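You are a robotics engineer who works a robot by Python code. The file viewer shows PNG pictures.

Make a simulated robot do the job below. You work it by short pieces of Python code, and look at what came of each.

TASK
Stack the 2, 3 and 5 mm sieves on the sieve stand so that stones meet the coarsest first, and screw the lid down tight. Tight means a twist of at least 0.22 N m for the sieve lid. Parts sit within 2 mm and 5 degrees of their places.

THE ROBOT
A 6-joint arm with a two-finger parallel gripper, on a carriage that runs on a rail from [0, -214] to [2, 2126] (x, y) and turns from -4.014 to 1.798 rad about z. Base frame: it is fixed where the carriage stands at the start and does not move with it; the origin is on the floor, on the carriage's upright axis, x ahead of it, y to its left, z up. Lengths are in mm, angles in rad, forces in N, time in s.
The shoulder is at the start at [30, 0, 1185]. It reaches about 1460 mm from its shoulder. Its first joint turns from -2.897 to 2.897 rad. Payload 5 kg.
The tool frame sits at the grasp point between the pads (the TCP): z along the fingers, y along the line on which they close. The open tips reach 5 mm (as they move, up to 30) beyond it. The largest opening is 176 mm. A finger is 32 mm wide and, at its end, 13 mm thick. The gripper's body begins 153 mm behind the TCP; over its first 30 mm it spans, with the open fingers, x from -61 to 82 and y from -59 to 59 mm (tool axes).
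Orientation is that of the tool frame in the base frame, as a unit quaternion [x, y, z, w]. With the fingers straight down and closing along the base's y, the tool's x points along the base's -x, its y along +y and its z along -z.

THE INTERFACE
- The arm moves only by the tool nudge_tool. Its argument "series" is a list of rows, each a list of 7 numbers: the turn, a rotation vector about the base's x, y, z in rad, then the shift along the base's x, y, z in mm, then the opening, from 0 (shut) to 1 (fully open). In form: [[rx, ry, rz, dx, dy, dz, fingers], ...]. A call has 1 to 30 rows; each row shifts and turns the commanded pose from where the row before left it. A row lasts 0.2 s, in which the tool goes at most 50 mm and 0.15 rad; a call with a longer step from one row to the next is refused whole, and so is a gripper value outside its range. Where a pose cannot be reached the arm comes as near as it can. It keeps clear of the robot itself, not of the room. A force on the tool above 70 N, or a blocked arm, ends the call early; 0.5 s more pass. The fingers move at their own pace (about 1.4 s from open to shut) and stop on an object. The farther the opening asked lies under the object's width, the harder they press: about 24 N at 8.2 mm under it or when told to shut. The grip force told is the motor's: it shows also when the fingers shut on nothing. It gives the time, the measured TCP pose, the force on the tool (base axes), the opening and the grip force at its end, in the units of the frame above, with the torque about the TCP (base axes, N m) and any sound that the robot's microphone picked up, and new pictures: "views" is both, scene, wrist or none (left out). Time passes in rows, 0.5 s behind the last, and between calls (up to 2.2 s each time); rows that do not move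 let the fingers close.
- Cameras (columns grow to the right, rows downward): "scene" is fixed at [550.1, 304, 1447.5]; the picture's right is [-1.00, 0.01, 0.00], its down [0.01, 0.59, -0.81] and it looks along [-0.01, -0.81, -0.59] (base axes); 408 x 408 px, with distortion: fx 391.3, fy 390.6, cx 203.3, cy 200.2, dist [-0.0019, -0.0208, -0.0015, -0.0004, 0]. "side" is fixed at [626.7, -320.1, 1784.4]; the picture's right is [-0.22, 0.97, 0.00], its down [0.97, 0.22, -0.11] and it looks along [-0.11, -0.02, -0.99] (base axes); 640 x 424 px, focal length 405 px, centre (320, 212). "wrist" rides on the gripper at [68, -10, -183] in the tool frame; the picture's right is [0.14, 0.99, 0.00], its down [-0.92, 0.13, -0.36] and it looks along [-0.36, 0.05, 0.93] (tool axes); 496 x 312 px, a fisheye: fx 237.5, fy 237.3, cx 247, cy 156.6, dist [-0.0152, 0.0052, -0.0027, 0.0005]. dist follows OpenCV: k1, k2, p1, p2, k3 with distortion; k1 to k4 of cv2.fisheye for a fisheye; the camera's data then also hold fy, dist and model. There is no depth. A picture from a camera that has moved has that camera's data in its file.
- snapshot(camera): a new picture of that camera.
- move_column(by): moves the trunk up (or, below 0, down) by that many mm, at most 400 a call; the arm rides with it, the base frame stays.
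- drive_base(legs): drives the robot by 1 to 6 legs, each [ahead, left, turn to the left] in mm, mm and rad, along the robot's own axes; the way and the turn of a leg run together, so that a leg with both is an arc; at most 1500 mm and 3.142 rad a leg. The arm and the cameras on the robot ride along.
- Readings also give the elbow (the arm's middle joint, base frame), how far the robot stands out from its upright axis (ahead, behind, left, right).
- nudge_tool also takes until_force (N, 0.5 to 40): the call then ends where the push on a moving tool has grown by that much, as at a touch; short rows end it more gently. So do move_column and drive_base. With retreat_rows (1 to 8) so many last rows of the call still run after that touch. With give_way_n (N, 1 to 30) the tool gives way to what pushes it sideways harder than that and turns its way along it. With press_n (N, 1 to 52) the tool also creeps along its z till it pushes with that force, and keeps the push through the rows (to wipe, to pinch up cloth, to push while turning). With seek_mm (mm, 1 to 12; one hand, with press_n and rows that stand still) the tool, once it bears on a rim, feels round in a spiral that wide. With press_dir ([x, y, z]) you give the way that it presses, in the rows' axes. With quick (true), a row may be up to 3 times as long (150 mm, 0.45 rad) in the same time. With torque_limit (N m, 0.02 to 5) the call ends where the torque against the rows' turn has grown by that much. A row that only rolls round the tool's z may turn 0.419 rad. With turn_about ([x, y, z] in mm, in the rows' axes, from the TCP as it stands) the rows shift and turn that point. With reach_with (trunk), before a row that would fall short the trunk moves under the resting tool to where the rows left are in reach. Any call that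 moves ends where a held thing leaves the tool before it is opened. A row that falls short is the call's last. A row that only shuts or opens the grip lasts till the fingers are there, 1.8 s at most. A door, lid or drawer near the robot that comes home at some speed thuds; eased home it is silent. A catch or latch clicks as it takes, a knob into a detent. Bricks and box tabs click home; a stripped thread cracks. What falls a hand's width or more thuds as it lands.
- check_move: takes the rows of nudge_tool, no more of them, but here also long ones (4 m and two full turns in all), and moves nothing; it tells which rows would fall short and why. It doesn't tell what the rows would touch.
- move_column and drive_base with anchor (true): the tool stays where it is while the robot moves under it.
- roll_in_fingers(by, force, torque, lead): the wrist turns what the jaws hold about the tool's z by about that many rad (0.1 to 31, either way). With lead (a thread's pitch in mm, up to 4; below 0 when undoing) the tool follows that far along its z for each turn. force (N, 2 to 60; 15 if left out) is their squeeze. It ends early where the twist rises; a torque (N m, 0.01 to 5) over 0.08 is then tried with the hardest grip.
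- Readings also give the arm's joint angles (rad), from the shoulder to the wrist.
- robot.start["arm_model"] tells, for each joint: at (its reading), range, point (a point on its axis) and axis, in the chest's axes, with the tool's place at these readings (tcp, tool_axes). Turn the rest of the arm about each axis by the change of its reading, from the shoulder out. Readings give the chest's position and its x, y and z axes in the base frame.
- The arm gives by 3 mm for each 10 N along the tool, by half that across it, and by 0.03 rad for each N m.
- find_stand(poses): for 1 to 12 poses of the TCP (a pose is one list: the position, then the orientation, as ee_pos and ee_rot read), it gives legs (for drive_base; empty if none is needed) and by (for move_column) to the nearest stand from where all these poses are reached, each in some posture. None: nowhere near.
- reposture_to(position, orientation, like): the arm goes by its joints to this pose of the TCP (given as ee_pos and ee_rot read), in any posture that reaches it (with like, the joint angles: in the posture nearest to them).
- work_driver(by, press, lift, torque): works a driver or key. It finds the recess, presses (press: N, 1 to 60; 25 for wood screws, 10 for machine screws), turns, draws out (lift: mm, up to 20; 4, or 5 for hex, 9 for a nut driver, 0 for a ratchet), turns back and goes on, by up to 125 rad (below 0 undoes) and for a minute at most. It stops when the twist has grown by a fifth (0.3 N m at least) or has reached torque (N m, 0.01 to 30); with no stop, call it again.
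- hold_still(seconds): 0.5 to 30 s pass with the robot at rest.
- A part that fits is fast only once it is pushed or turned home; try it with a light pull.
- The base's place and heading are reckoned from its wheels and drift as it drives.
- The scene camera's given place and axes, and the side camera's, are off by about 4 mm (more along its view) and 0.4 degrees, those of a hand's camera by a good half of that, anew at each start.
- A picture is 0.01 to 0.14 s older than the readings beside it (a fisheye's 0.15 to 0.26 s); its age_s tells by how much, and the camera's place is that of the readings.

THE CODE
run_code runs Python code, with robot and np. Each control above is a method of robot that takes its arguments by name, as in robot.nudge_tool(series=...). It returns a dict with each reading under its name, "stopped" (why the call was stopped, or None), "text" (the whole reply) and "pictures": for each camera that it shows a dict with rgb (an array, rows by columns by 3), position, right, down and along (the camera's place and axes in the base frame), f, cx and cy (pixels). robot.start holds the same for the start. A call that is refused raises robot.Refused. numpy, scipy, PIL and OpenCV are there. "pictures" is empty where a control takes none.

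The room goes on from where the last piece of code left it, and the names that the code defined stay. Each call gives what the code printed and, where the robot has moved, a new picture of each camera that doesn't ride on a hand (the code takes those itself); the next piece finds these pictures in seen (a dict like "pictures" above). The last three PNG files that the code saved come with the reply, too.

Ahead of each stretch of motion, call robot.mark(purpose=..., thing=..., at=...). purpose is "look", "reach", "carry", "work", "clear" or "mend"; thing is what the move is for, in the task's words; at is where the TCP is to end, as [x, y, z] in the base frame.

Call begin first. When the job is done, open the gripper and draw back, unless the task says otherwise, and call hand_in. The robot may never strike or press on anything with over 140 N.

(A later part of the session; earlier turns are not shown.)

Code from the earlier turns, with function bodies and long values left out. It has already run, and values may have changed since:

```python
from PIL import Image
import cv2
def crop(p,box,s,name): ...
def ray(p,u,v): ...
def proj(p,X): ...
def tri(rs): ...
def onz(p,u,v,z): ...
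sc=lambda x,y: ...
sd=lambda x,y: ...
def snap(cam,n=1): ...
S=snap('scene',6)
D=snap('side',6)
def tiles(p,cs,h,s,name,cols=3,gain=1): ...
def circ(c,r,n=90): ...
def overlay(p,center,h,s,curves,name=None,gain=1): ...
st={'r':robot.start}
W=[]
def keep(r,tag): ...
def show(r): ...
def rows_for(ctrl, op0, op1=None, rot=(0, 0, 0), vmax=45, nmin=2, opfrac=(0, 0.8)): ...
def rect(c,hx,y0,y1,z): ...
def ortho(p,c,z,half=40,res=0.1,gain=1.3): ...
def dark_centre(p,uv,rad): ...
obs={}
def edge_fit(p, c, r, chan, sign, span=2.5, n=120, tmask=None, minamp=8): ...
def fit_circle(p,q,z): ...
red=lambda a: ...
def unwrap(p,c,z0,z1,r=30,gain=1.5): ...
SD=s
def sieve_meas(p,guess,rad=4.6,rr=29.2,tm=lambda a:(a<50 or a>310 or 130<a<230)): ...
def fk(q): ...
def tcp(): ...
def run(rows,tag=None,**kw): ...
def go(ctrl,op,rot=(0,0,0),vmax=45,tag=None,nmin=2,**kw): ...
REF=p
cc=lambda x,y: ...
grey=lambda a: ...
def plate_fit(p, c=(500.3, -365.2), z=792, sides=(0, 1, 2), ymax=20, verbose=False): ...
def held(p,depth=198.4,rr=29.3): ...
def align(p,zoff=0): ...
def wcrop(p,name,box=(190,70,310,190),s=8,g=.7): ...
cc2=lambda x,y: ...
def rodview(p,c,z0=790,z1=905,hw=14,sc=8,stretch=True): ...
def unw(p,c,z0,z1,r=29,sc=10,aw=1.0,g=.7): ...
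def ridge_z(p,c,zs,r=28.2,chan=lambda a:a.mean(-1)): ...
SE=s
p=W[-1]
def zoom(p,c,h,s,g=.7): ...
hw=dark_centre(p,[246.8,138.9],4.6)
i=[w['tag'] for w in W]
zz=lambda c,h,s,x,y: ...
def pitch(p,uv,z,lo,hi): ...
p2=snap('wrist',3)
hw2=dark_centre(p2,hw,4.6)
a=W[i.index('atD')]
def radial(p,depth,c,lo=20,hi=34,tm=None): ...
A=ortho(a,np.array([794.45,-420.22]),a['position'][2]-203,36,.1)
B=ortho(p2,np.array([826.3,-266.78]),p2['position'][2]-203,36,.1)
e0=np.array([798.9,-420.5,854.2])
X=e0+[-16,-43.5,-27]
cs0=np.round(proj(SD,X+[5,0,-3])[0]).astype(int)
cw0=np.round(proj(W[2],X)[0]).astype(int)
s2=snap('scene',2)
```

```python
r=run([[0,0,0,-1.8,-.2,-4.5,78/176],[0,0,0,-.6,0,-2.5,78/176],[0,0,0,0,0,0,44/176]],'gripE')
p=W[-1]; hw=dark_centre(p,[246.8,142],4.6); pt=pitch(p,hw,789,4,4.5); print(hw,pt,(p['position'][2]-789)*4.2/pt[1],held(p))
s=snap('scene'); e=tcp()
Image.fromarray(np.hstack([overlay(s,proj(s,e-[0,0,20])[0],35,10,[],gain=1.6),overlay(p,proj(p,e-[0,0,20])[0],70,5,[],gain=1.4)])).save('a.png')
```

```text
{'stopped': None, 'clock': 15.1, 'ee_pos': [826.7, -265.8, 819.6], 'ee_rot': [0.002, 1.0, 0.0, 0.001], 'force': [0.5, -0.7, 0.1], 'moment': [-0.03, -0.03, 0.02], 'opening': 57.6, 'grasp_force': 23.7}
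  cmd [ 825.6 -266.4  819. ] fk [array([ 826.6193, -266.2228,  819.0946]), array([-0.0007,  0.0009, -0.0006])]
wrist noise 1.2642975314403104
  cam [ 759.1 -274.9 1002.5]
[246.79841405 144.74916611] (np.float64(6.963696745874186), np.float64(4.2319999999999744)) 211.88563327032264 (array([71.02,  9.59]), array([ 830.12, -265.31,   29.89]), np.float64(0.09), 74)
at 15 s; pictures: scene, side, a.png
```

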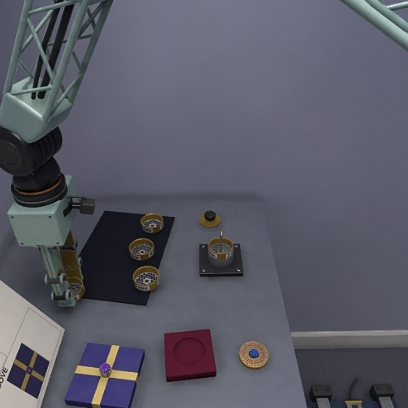

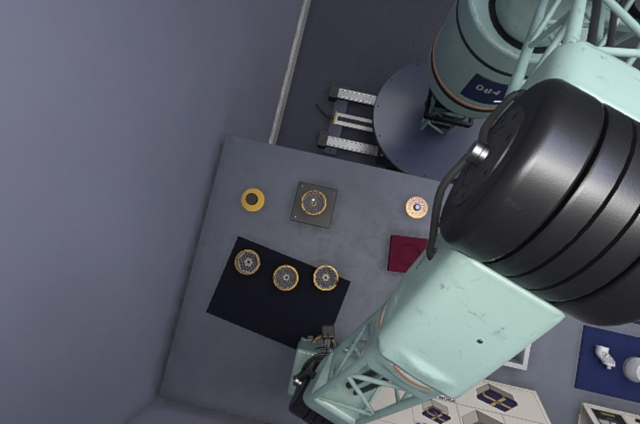

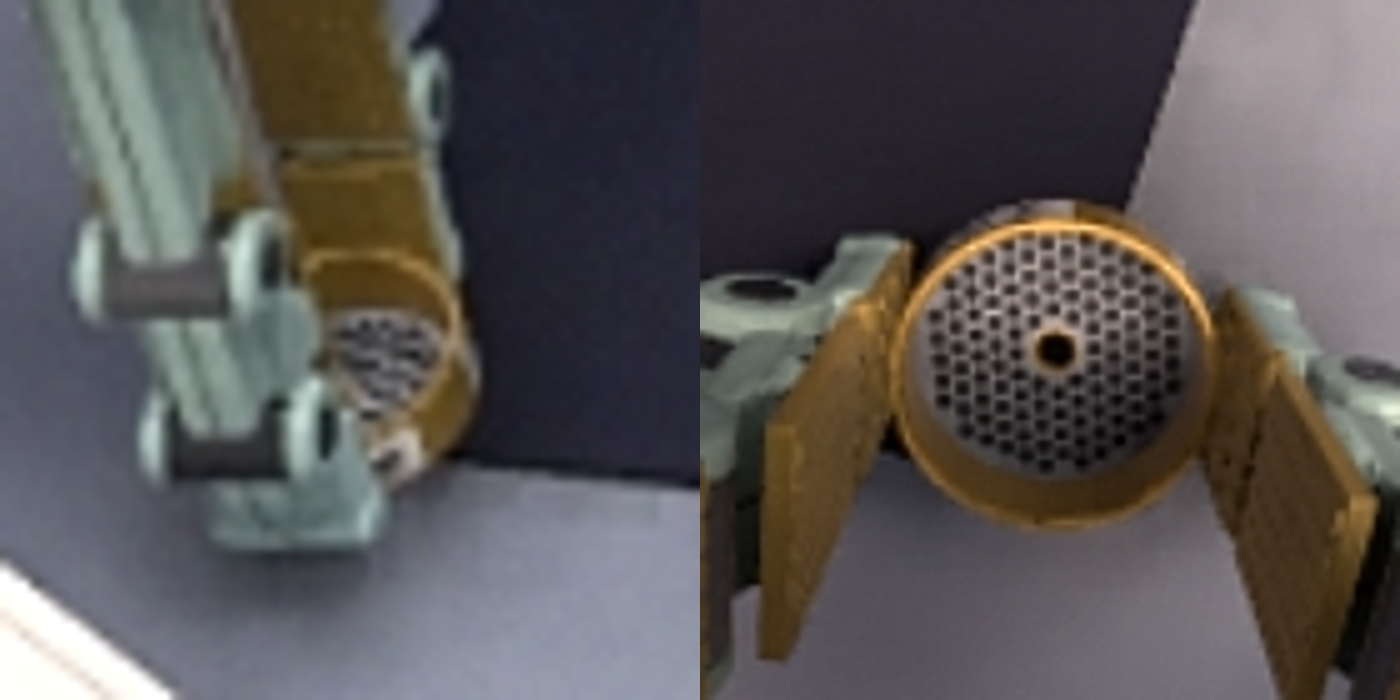

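```python
def go(ctrl,op,rot=(0,0,0),vmax=45,tag=None,nmin=2,soft=True,**kw):
    rows=rows_for([st['cmd']]+list(ctrl),op,rot=rot,vmax=vmax,nmin=nmin)
    if soft:
        l=np.array(rows[-1][:6]); rows[-1]=list(l*.9)+[op/176]; rows.append(list(l*.1)+[op/176])
    return run(rows,tag,**kw)
robot.mark(purpose='carry',thing='3 mm sieve',at=[497.1,-364.8,865])
r=go([[825.6,-266.4,890],[660,-316,945],[510,-361,945],[497.1,-364.8,923]],44,tag='overRod2')
p=W[-1]
def align(p,depth):
    pf=plate_fit(p,c=(499,-364.2),z=793.5,ymax=0); h=held(p,depth)
    print('plate',pf.round(2),'held',h,'err',(h[1][:2]-pf[:2]).round(2),'age',p['age_s'])
    return pf,h
align(p,195.1)
wcrop(p,'b.png')
s=snap('scene',3); S2=s; wcrop(s,'a.png',box=(185,195,255,285),s=11)
```

```text
{'stopped': None, 'clock': 18.0, 'ee_pos': [495.9, -367.7, 923.7], 'ee_rot': [0.002, 1.0, 0.0, 0.001], 'force': [-0.5, -0.6, -0.2], 'moment': [0.04, 0.02, 0.01], 'opening': 57.6, 'grasp_force': 23.3}
  cmd [ 497.1 -364.8  923. ] fk [array([ 496.0718, -366.3103,  922.1006]), array([-0.0003,  0.001 , -0.0015])]
wrist noise 1.5420900145962237
  cam [ 428.1 -375.  1106.4]
plate [ 498.35 -364.5    49.85  448.5 ] held (array([69.86,  9.19]), array([ 497.96, -365.81,   29.38]), np.float64(0.12), 74) err [-0.39 -1.31] age 0.185
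scene noise 1.1562751071133923
at 18 s; pictures: scene, side, b.png, a.png
```

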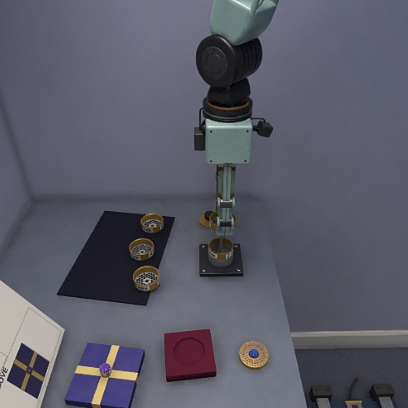

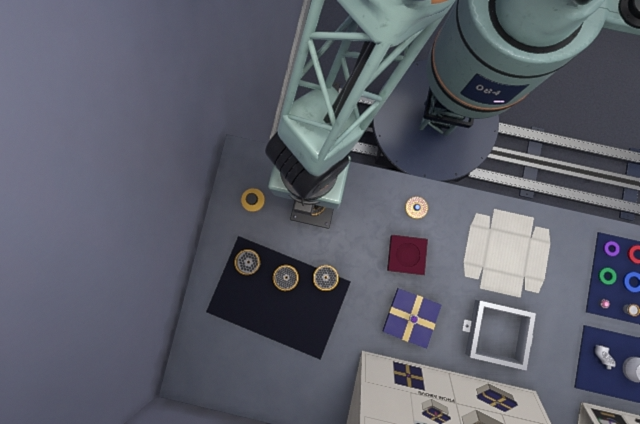

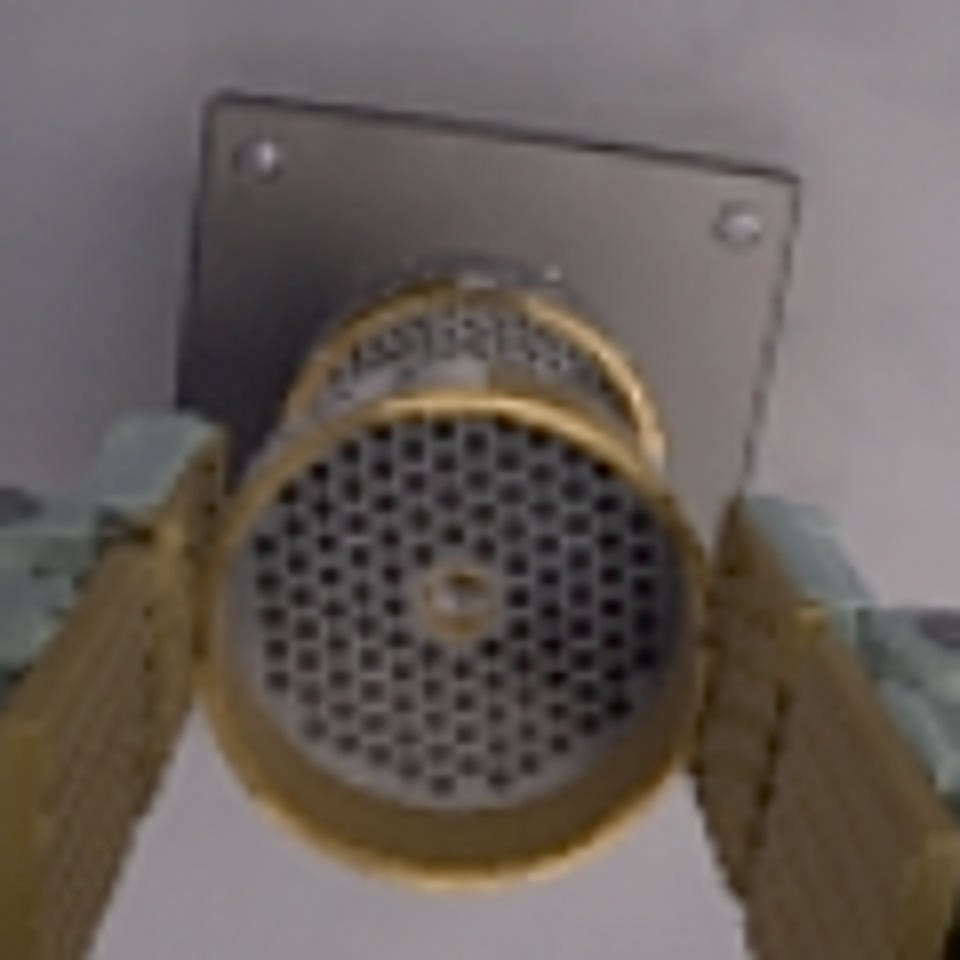

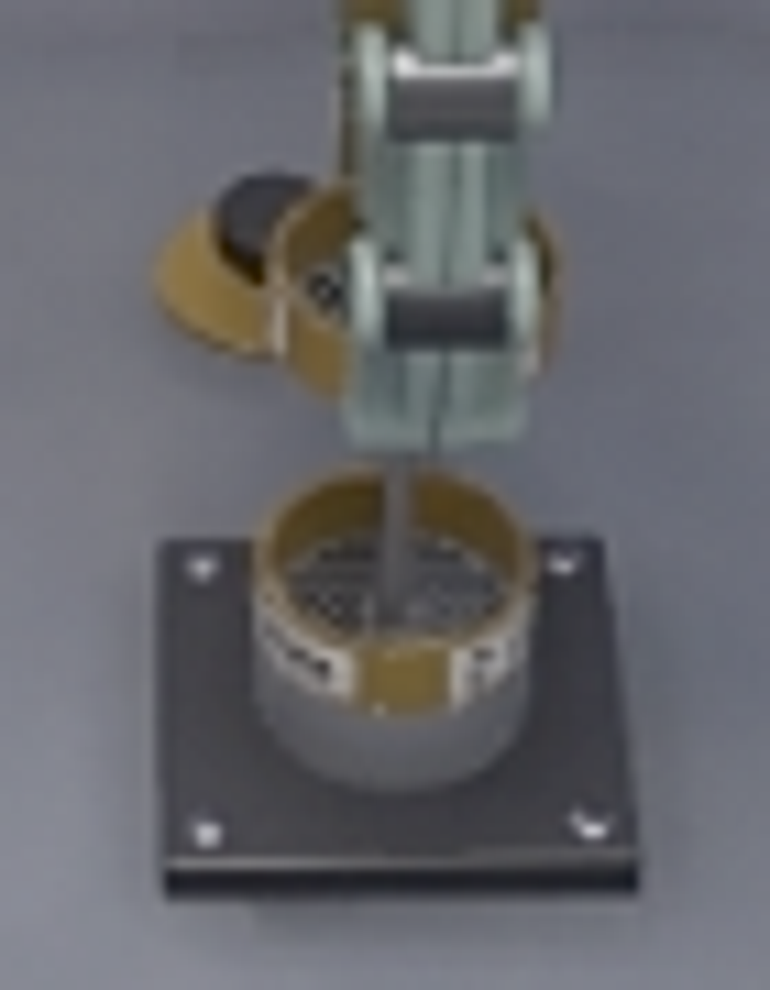

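```python
o=44/176
r=run([[0,0,0,.6,.9,-2.5,o],[0,0,0,.1,.2,-1.5,o],[0,0,0,0,0,-.3,o]],'overRod2b')
p=W[-1]; align(p,195.1)
print(onz(p,246.8,144.75,p['position'][2]-212.5))
overlay(p,(247,144),14,32,[circ([498.9,-364.5,879],2.5,24)],'b.png',gain=1.8);
```

```text
{'stopped': None, 'clock': 18.6, 'ee_pos': [498.8, -364.4, 918.6], 'ee_rot': [0.002, 1.0, 0.0, 0.0], 'force': [0.0, -0.5, -1.1], 'moment': [-0.04, 0.02, 0.01], 'opening': 57.6, 'grasp_force': 23.4}
  cmd [ 497.8 -363.7  918.7] fk [array([ 498.2662, -363.7516,  917.9482]), array([-0.0001,  0.0021, -0.0026])]
wrist noise 1.203097539830358
  cam [ 429.8 -372.6 1102.2]
plate [ 499.4  -362.75   49.9   449.5 ] held (array([69.65,  9.42]), array([ 499.45, -363.18,   29.32]), np.float64(0.09), 74) err [ 0.05 -0.43] age 0.172
[ 499.46504712 -363.24898629  889.7       ]
at 19 s; pictures: scene, side, b.png
```

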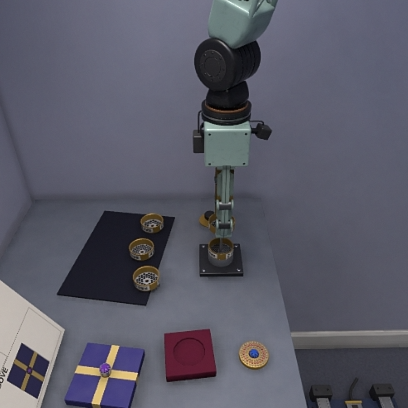

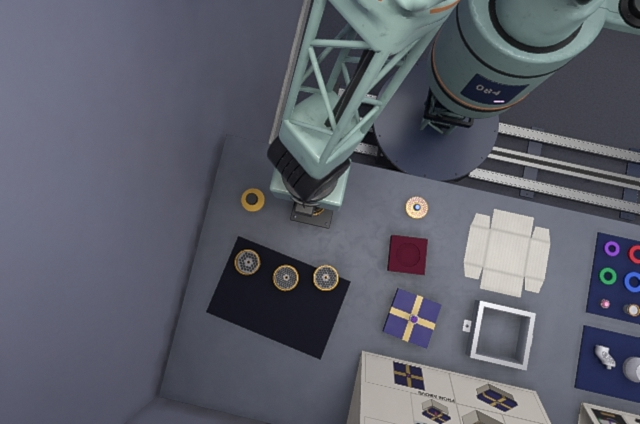

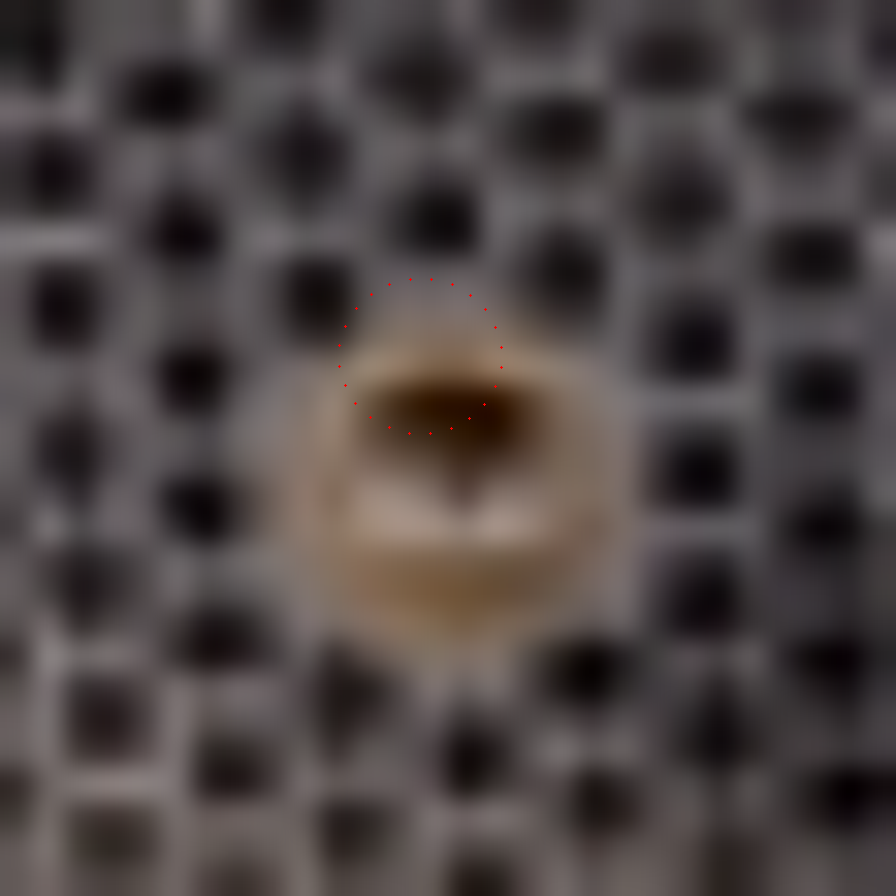

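```python
rows=[[0,0,0,.2,.2,-2,o]]+[[0,0,0,0,0,-2,o]]*5+[[0,0,0,0,0,-4.7,o]]*7+[[0,0,0,0,0,-2,o]]*6
r=run(rows,'seat2',until_force=5)
p=W[-1]; align(p,195.1); wcrop(p,'b.png')
s=snap('scene',3); wcrop(s,'a.png',box=(185,195,255,285),s=11)
```

```text
{'stopped': "stopped in row 19: the force on the tool changed by as much as was asked; the commanded pose now lies on the row's line, as far along as the tool got", 'clock': 23.4, 'ee_pos': [497.6, -363.3, 861.8], 'ee_rot': [0.002, 1.0, 0.0, 0.001], 'force': [-0.1, -0.2, -0.3], 'moment': [0.03, -0.02, -0.01], 'opening': 57.6, 'grasp_force': 23.1}
  > stopped in row 19: the force on the tool changed by as much as was asked; the commanded pose now lies on the row's line, as far along as the tool got
  cmd [ 497.5 -362.9  861.7] fk [array([ 497.4111, -362.6318,  861.6326]), array([ 0.0007,  0.0014, -0.0014])]
wrist noise 1.1784416362261614
  cam [ 430.2 -373.  1044.9]
plate [ 499.5 -364.8   49.6  449.9] held (array([70.29,  9.29]), array([ 500.49, -363.71,   29.44]), np.float64(0.08), 74) err [0.99 1.09] age 0.175
scene noise 1.1579457858961917
at 23 s; pictures: scene, side, b.png, a.png
```

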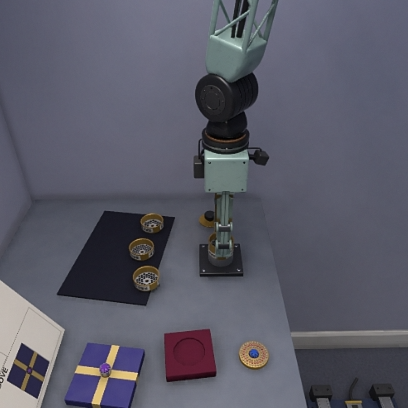

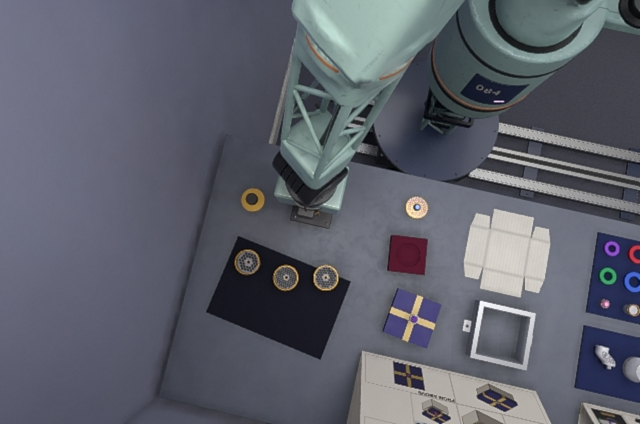

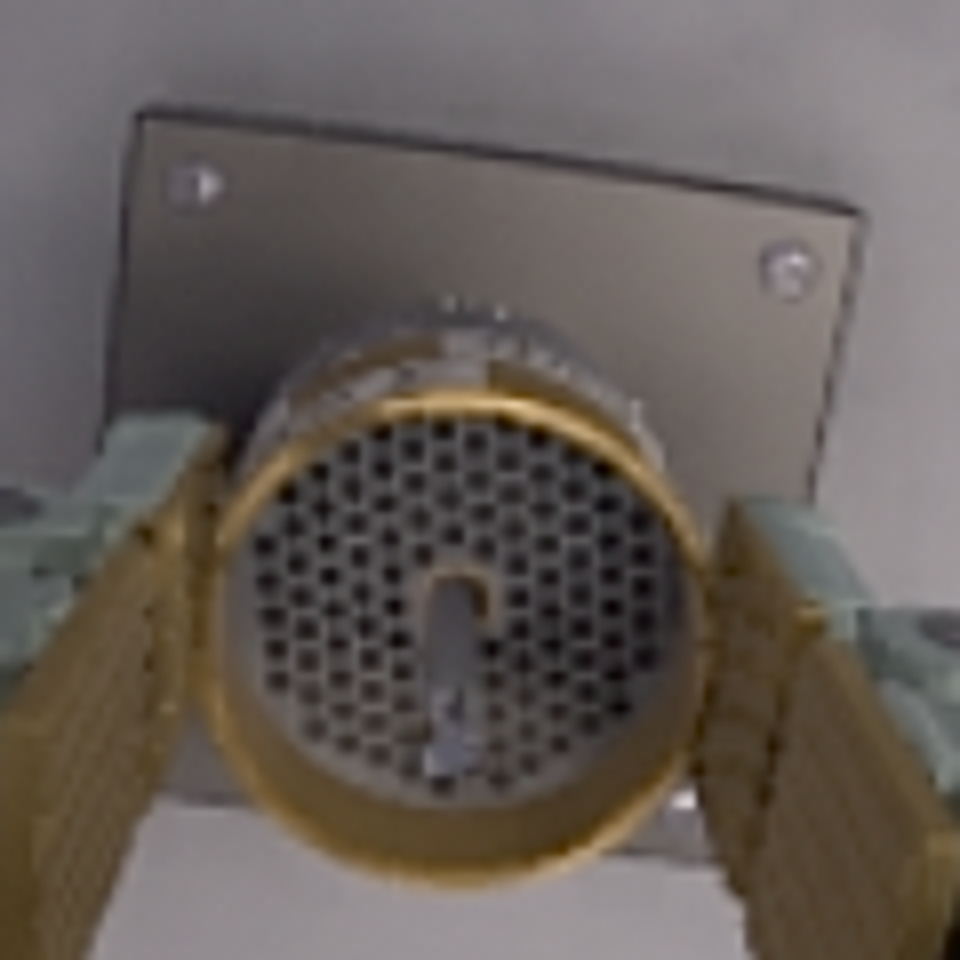

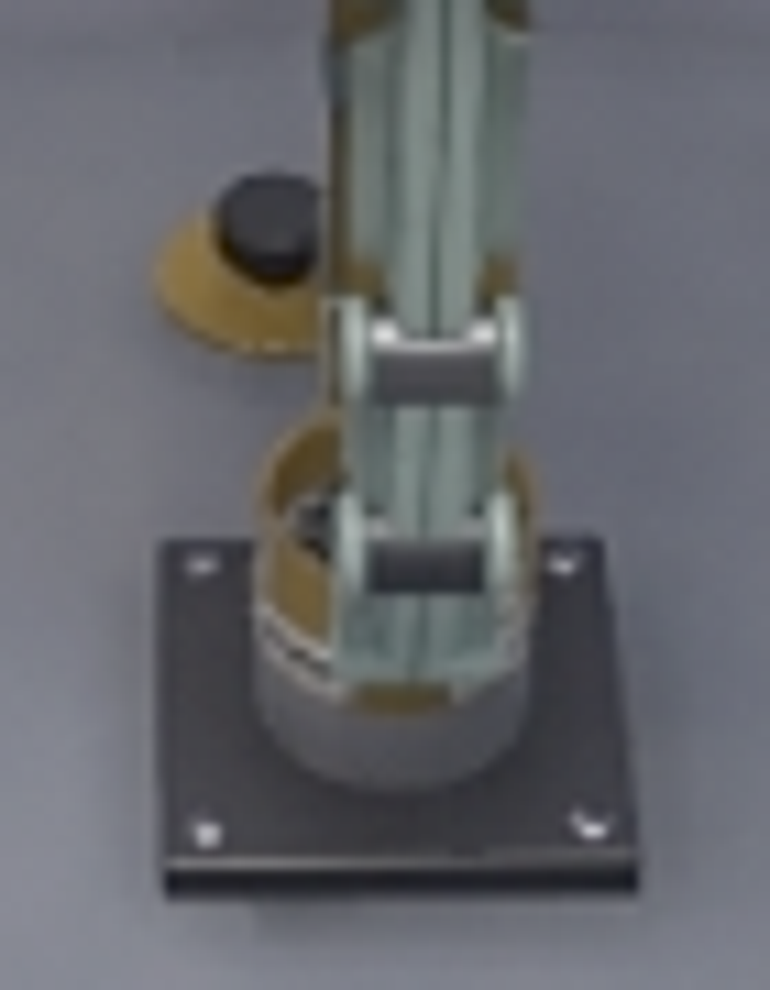

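```python
robot.mark(purpose='clear',thing='3 mm sieve',at=[500,-363,900])
c=st['cmd'].copy()
rows=rows_for([c,[c[0],c[1],925],[667,-296.9,925],[667,-296.9,823]],74,vmax=40)
l=np.array(rows[-1][:6]); rows[-1]=list(l*.9)+[74/176]; rows.append(list(l*.1)+[74/176])
print((c+np.cumsum(np.array(rows)[:,3:6],0)).round(0))
r=run([[0,0,0,0,0,0,74/176]])
robot.mark(purpose='reach',thing='5 mm sieve',at=[667,-296.9,820.5])
r=run(rows,'atC')
p=W[-1]; hw=dark_centre(p,proj(p,[667,-297,788])[0],4.6); pt=pitch(p,hw,789,6,6.5); print(hw,pt,(p['position'][2]-789)*6.2/pt[1],held(p,199))
s=snap('scene',3); S3=s; e=tcp()
print('stack rim',ridge_z(s,[504.4,-363.8],np.arange(843,856,.1),chan=red))
Image.fromarray(np.hstack([overlay(s,proj(s,[504,-364,830])[0],35,10,[],gain=1.6),overlay(p,proj(p,e-[0,0,20])[0],70,5,[],gain=1.4)])).save('a.png')
```

```text
[[ 498. -363.  871.]
 [ 504. -360.  892.]
 [ 528. -351.  915.]
 [ 564. -337.  924.]
 [ 600. -323.  924.]
 [ 634. -310.  910.]
 [ 657. -301.  881.]
 [ 665. -298.  849.]
 [ 667. -297.  830.]
 [ 667. -297.  824.]
 [ 667. -297.  823.]]
{'stopped': None, 'clock': 24.1, 'ee_pos': [497.6, -363.3, 861.8], 'ee_rot': [0.002, 1.0, 0.0, 0.001], 'force': [-0.7, 0.8, -0.2], 'moment': [-0.01, -0.04, 0.0], 'opening': 74.0, 'grasp_force': 0.0}
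  > mean force: [-0.16, -0.2, 0.11]
  cmd [ 497.5 -362.9  861.7] fk [array([ 497.4111, -362.6318,  861.6326]), array([ 0.0007,  0.0014, -0.0014])]
{'stopped': None, 'clock': 26.8, 'ee_pos': [665.8, -297.8, 822.4], 'ee_rot': [0.002, 1.0, 0.0, 0.0], 'force': [-0.3, 0.1, 0.4], 'moment': [-0.02, 0.01, 0.0], 'opening': 73.3, 'grasp_force': 0.0}
  cmd [ 667.  -296.9  823. ] fk [array([ 666.2418, -297.3332,  822.3614]), array([ 0.0002,  0.0017, -0.0014])]
wrist noise 1.5358622504650958
  cam [ 599.2 -307.  1005.4]
[247.30844319 142.08040452] (np.float64(6.284651328141683), np.float64(6.163999999999982)) 217.66385463984486 (array([68.24,  9.95]), array([ 667.44, -297.05,   29.28]), np.float64(0.08), 74)
scene noise 1.1593448105024966
stack rim [np.float64(843.0), np.float64(846.6)]
at 27 s; pictures: scene, side, a.png
```

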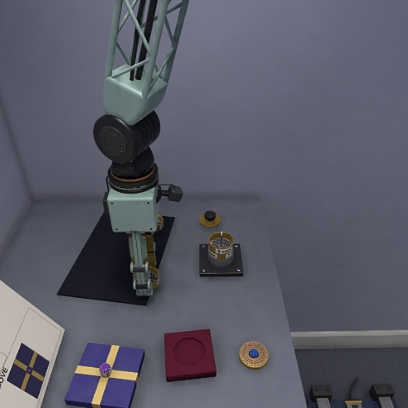

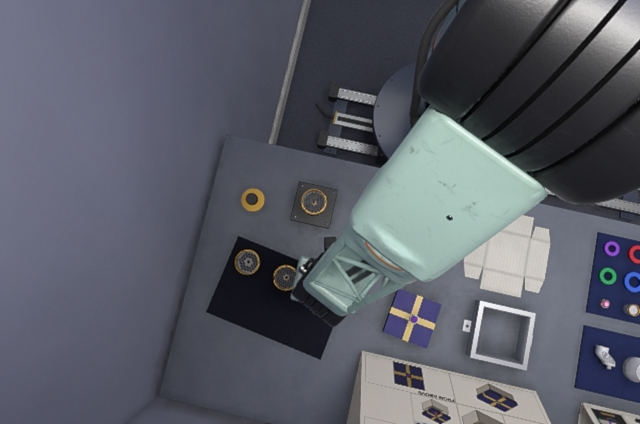

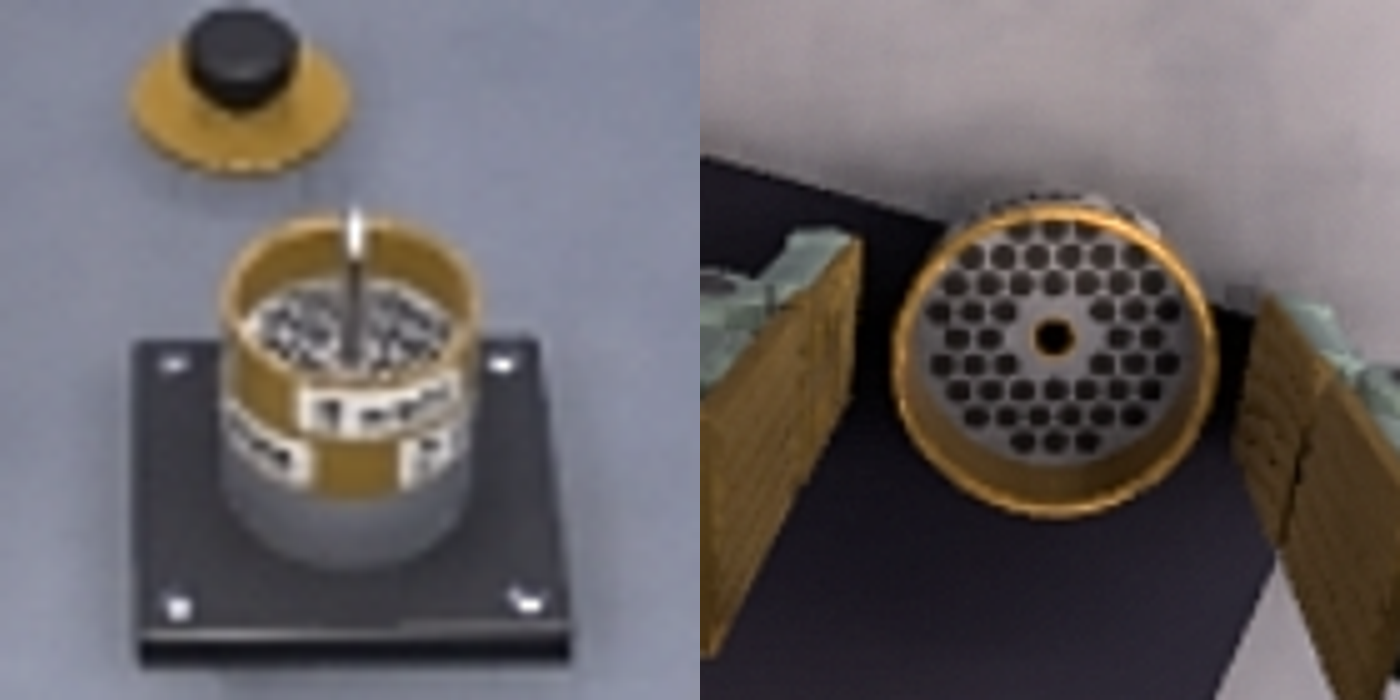

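```python
r=run([[0,0,0,0,.5,-2.5,74/176],[0,0,0,0,0,0,44/176]],'gripC')
p=W[-1]; h=held(p,197); dC=197*29.4/h[1][2]; h=held(p,dC); print(dC,h)
if 56<r['opening']<59 and 194<dC<200 and abs(h[0][0]-68.5)<3:
    tgt=np.array([497.8+(69.75-h[0][0]),-364.0+(9.3-h[0][1]),922+dC-195.1]); print(tgt)
    robot.mark(purpose='carry',thing='5 mm sieve',at=[tgt[0],tgt[1],881])
    c=st['cmd']
    r=go([[c[0],c[1],900],[590,-328,948],[tgt[0]+8,tgt[1]+3,946],tgt],44,vmax=40,tag='overRod3')
    p=W[-1]; align(p,dC); wcrop(p,'b.png')
```

```text
{'stopped': None, 'clock': 27.6, 'ee_pos': [666.6, -297.7, 821.2], 'ee_rot': [0.002, 1.0, 0.0, 0.0], 'force': [-0.2, -0.5, 0.4], 'moment': [0.0, 0.01, 0.0], 'opening': 57.4, 'grasp_force': 23.2}
  cmd [ 667.  -296.4  820.5] fk [array([ 667.5196, -297.9292,  819.9306]), array([-0.0007, -0.0002, -0.0014])]
wrist noise 2.4233653851944523
  cam [ 599.2 -306.3 1004.4]
196.1991869918699 (array([68.51,  9.19]), array([ 667.71, -297.11,   29.4 ]), np.float64(0.05), 74)
[ 499.04       -363.89        923.09918699]
{'stopped': None, 'clock': 30.1, 'ee_pos': [498.9, -364.4, 920.8], 'ee_rot': [0.002, 1.0, 0.0, 0.001], 'force': [-0.3, -0.6, -1.2], 'moment': [-0.05, -0.03, -0.02], 'opening': 57.4, 'grasp_force': 23.7}
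  cmd [ 499.  -363.9  923.1] fk [array([ 498.8561, -363.9698,  920.6867]), array([ 0.0003,  0.0017, -0.0025])]
wrist noise 3.845304061856897
  cam [ 431.3 -373.  1104.4]
plate [ 498.55 -363.35   49.85  448.7 ] held (array([68.83,  9.03]), array([ 500.13, -363.97,   29.35]), np.float64(0.08), 74) err [ 1.58 -0.62] age 0.194
at 30 s; pictures: scene, side, b.png
```

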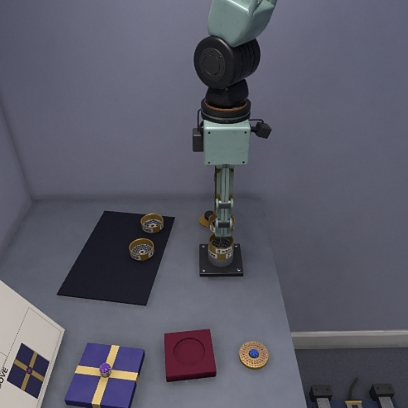

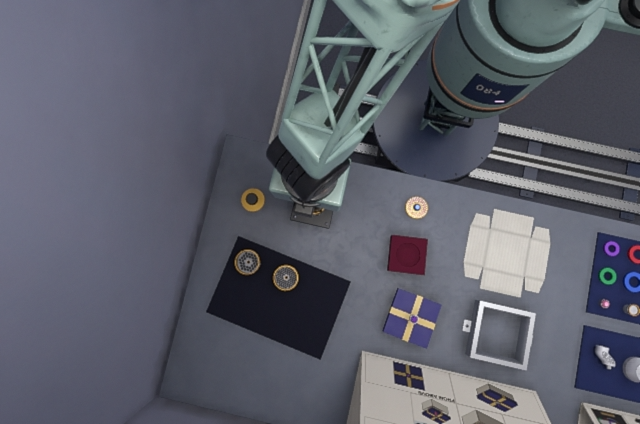

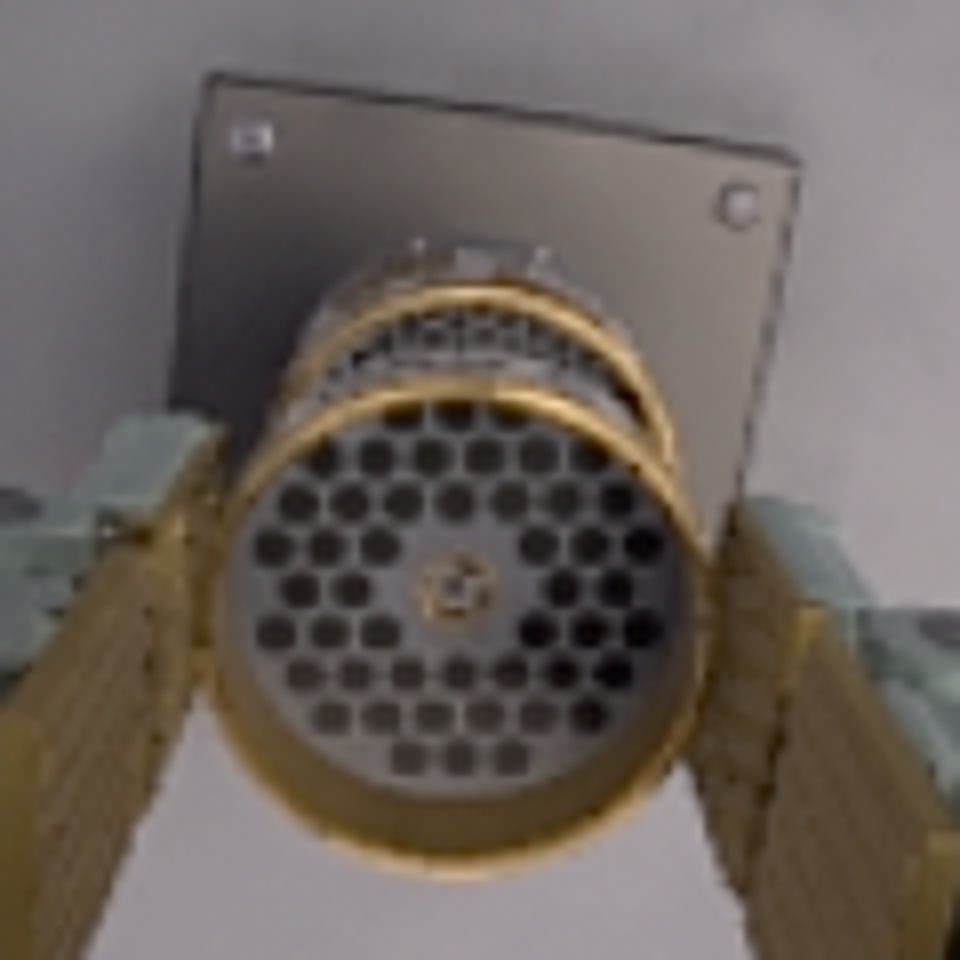

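```python
r=run([[0,0,0,-.9,.4,-1.5,o],[0,0,0,-.1,.1,-1,o],[0,0,0,0,0,-.3,o]],'overRod3b')
p=W[-1]; pf,h=align(p,dC); err=h[1][:2]-pf[:2]-[.35,.1]
if np.linalg.norm(err)<0.9:
    rows=[[0,0,0,-.6*err[0],-.6*err[1],-2,o]]+[[0,0,0,0,0,-2,o]]*5+[[0,0,0,0,0,-4.7,o]]*4+[[0,0,0,0,0,-2,o]]*7
    r=run(rows,'seat3',until_force=5)
    p=W[-1]; align(p,dC)
crop(p,(0,0,496,312),3,'b.png')
s=snap('scene',3); wcrop(s,'a.png',box=(185,195,255,285),s=11)
```

```text
{'stopped': None, 'clock': 30.9, 'ee_pos': [496.7, -364.3, 918.6], 'ee_rot': [0.002, 1.0, 0.0, 0.0], 'force': [1.3, -0.2, -0.6], 'moment': [-0.04, 0.02, 0.0], 'opening': 57.4, 'grasp_force': 23.7}
  cmd [ 498.  -363.4  920.3] fk [array([ 497.954 , -362.5107,  918.7731]), array([ 0.0003,  0.0017, -0.0015])]
wrist noise 3.1694023987539977
  cam [ 430.9 -372.1 1103.6]
plate [ 500.32 -363.02   49.97  450.35] held (array([68.94,  9.05]), array([ 499.84, -363.05,   29.36]), np.float64(0.08), 74) err [-0.49 -0.03] age 0.198
{'stopped': "stopped in row 16: the force on the tool changed by as much as was asked; the commanded pose now lies on the row's line, as far along as the tool got", 'clock': 34.5, 'ee_pos': [499.2, -363.5, 881.5], 'ee_rot': [0.002, 1.0, 0.0, 0.0], 'force': [0.7, -0.3, -0.9], 'moment': [-0.05, 0.0, 0.02], 'opening': 57.4, 'grasp_force': 23.6}
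  > stopped in row 16: the force on the tool changed by as much as was asked; the commanded pose now lies on the row's line, as far along as the tool got
  cmd [ 498.9 -363.7  881.7] fk [array([ 498.8139, -363.7514,  881.7654]), array([-0.0006, -0.0001, -0.0014])]
wrist noise 2.145652524057092
  cam [ 430.5 -374.2 1065.5]
plate [ 499.48 -365.17   49.87  449.6 ] held (array([68.89,  9.4 ]), array([ 499.39, -364.8 ,   29.37]), np.float64(0.07), 74) err [-0.09  0.37] age 0.192
scene noise 1.1562772017814775
at 35 s; pictures: scene, side, b.png, a.png
```

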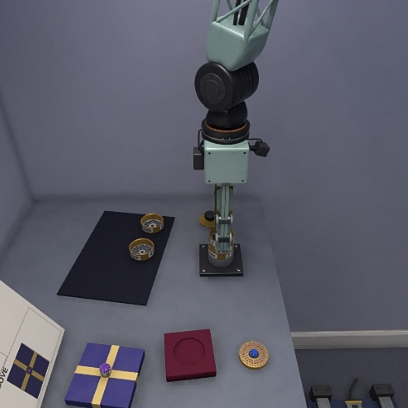

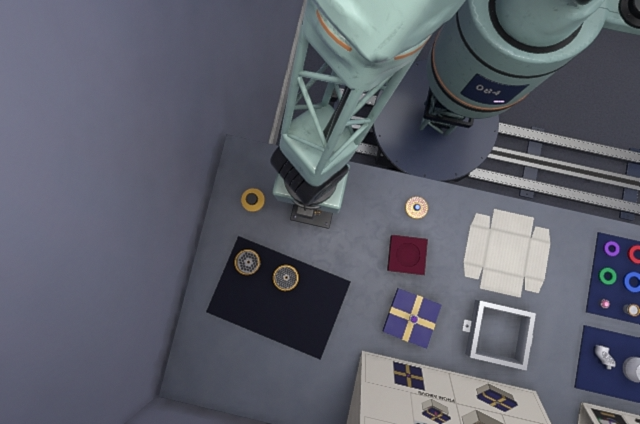

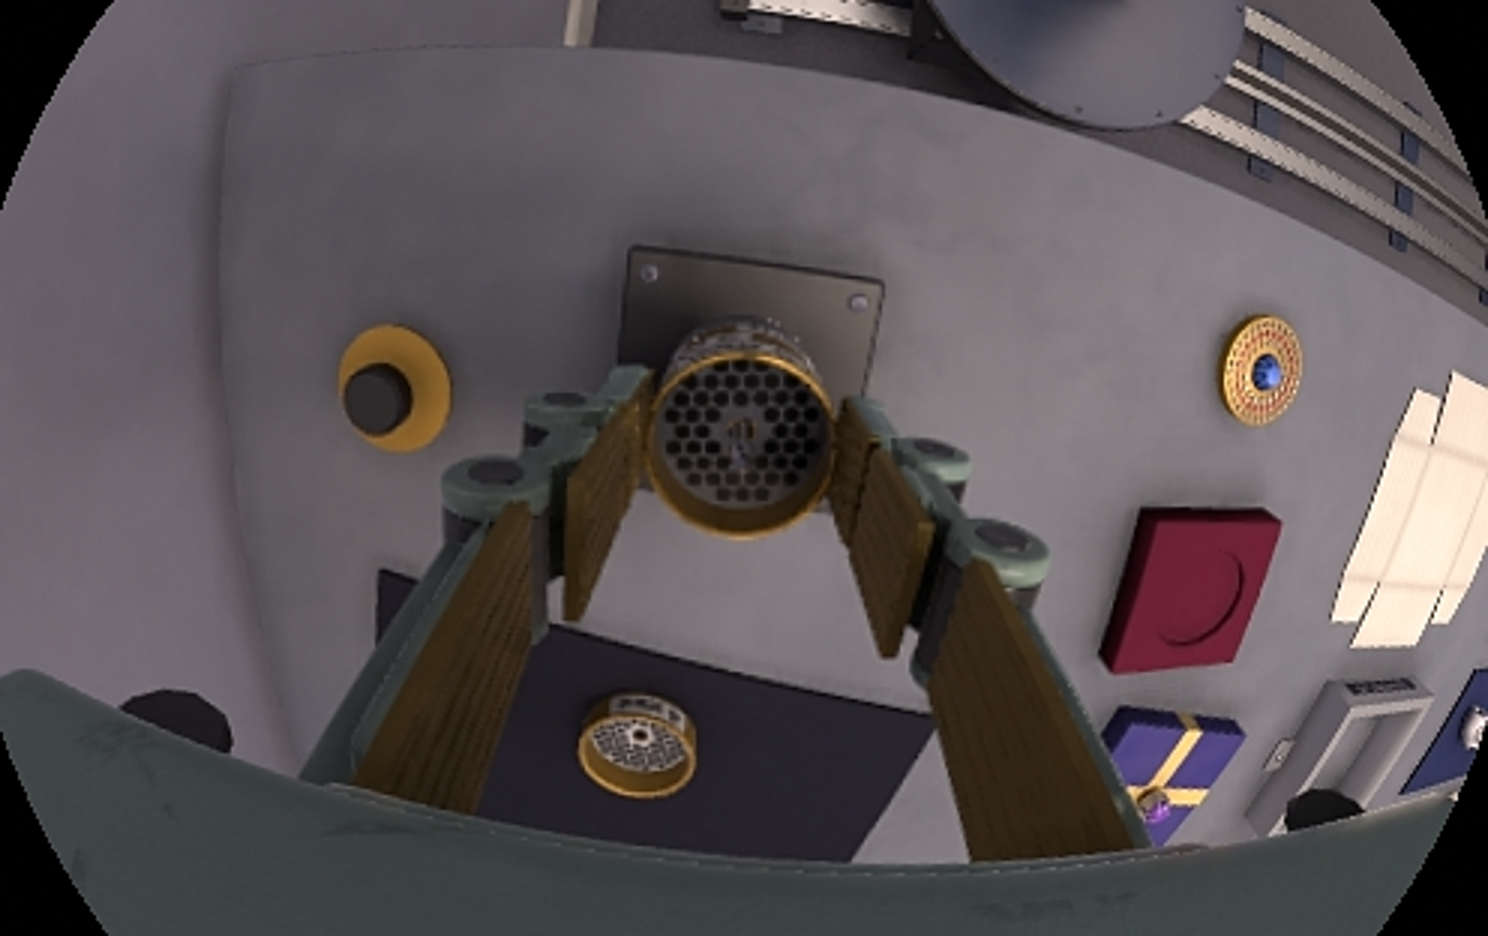

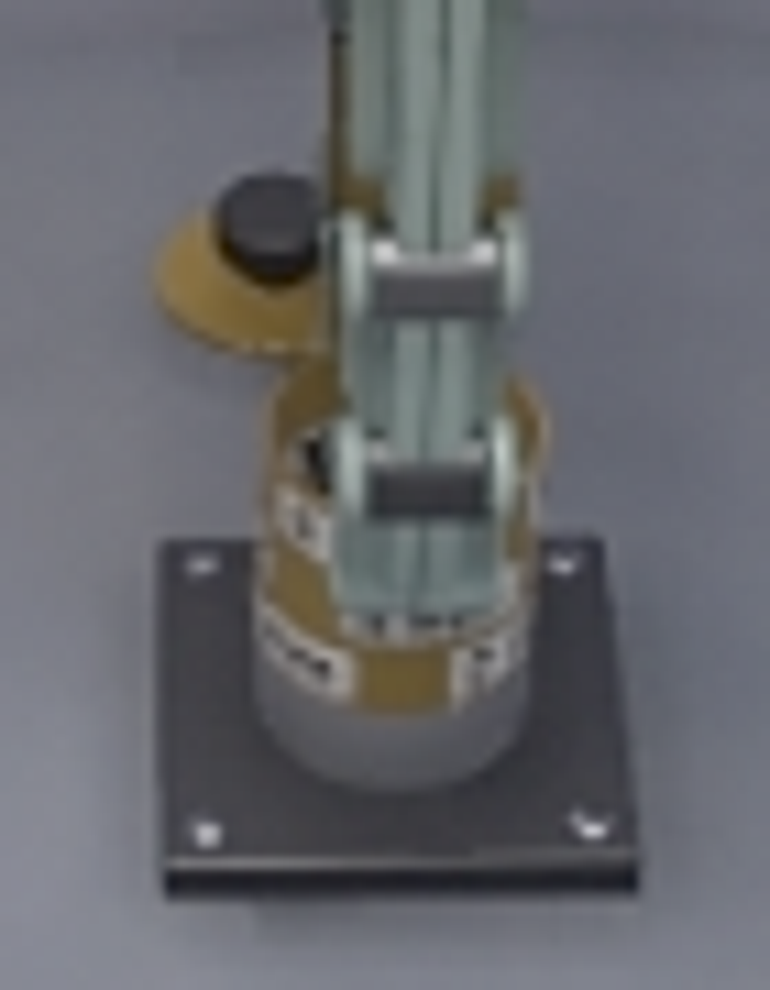

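```python
p=W[-1]
rb=lambda a:a[...,0]-a[...,2]
for w in (W[0],W[1],REF,W[-1],[x for x in W if x['tag']=='seat2'][0]):
    q=edge_fit(w,[520,-516,787],29.3,rb,-1,span=5,minamp=2,tmask=lambda a:not 235<a<325)
    print(w['tag'],[fit_circle(w,q,z)[0].round(1) for z in(784,787,790)])
a=overlay(p,proj(p,[520,-516,795])[0],26,14,[],gain=1.8)
b=overlay(S,proj(S,[525,-516,790])[0],14,26,[],gain=1.8)
Image.fromarray(np.hstack([a,b])).save('a.png')
a=overlay(p,proj(p,[520,-516,795])[0],26,14,[circ([520.5,-517,787],29.2),circ([520.5,-517,808],15),circ([520.5,-517,800],15)],gain=1.8)
b=overlay(S,proj(S,[525,-516,790])[0],14,26,[circ([525.4,-515.6,783],29.2),circ([525.4,-515.6,804],15),circ([525.4,-515.6,796],15)],gain=1.8)
Image.fromarray(np.hstack([a,b])).save('b.png')
```

```text
start [array([ 521.8, -519.4,   29.8]), array([ 519.9, -519.1,   29.6]), array([ 517.9, -518.7,   29.4])]
pass [array([ 521.6, -517.6,   29.2]), array([ 520.9, -517.1,   29. ]), array([ 520.2, -516.5,   28.8])]
nearRod1 [array([ 519.7, -517. ,   29. ]), array([ 519.3, -515.7,   28.8]), array([ 518.9, -514.4,   28.5])]
seat3 [array([ 521.6, -518.4,   29.3]), array([ 520.6, -516.9,   29. ]), array([ 519.7, -515.3,   28.7])]
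seat2 [array([ 521.6, -517.2,   29. ]), array([ 520.6, -515.6,   28.7]), array([ 519.5, -513.9,   28.4])]
at 35 s; pictures: a.png, b.png
```

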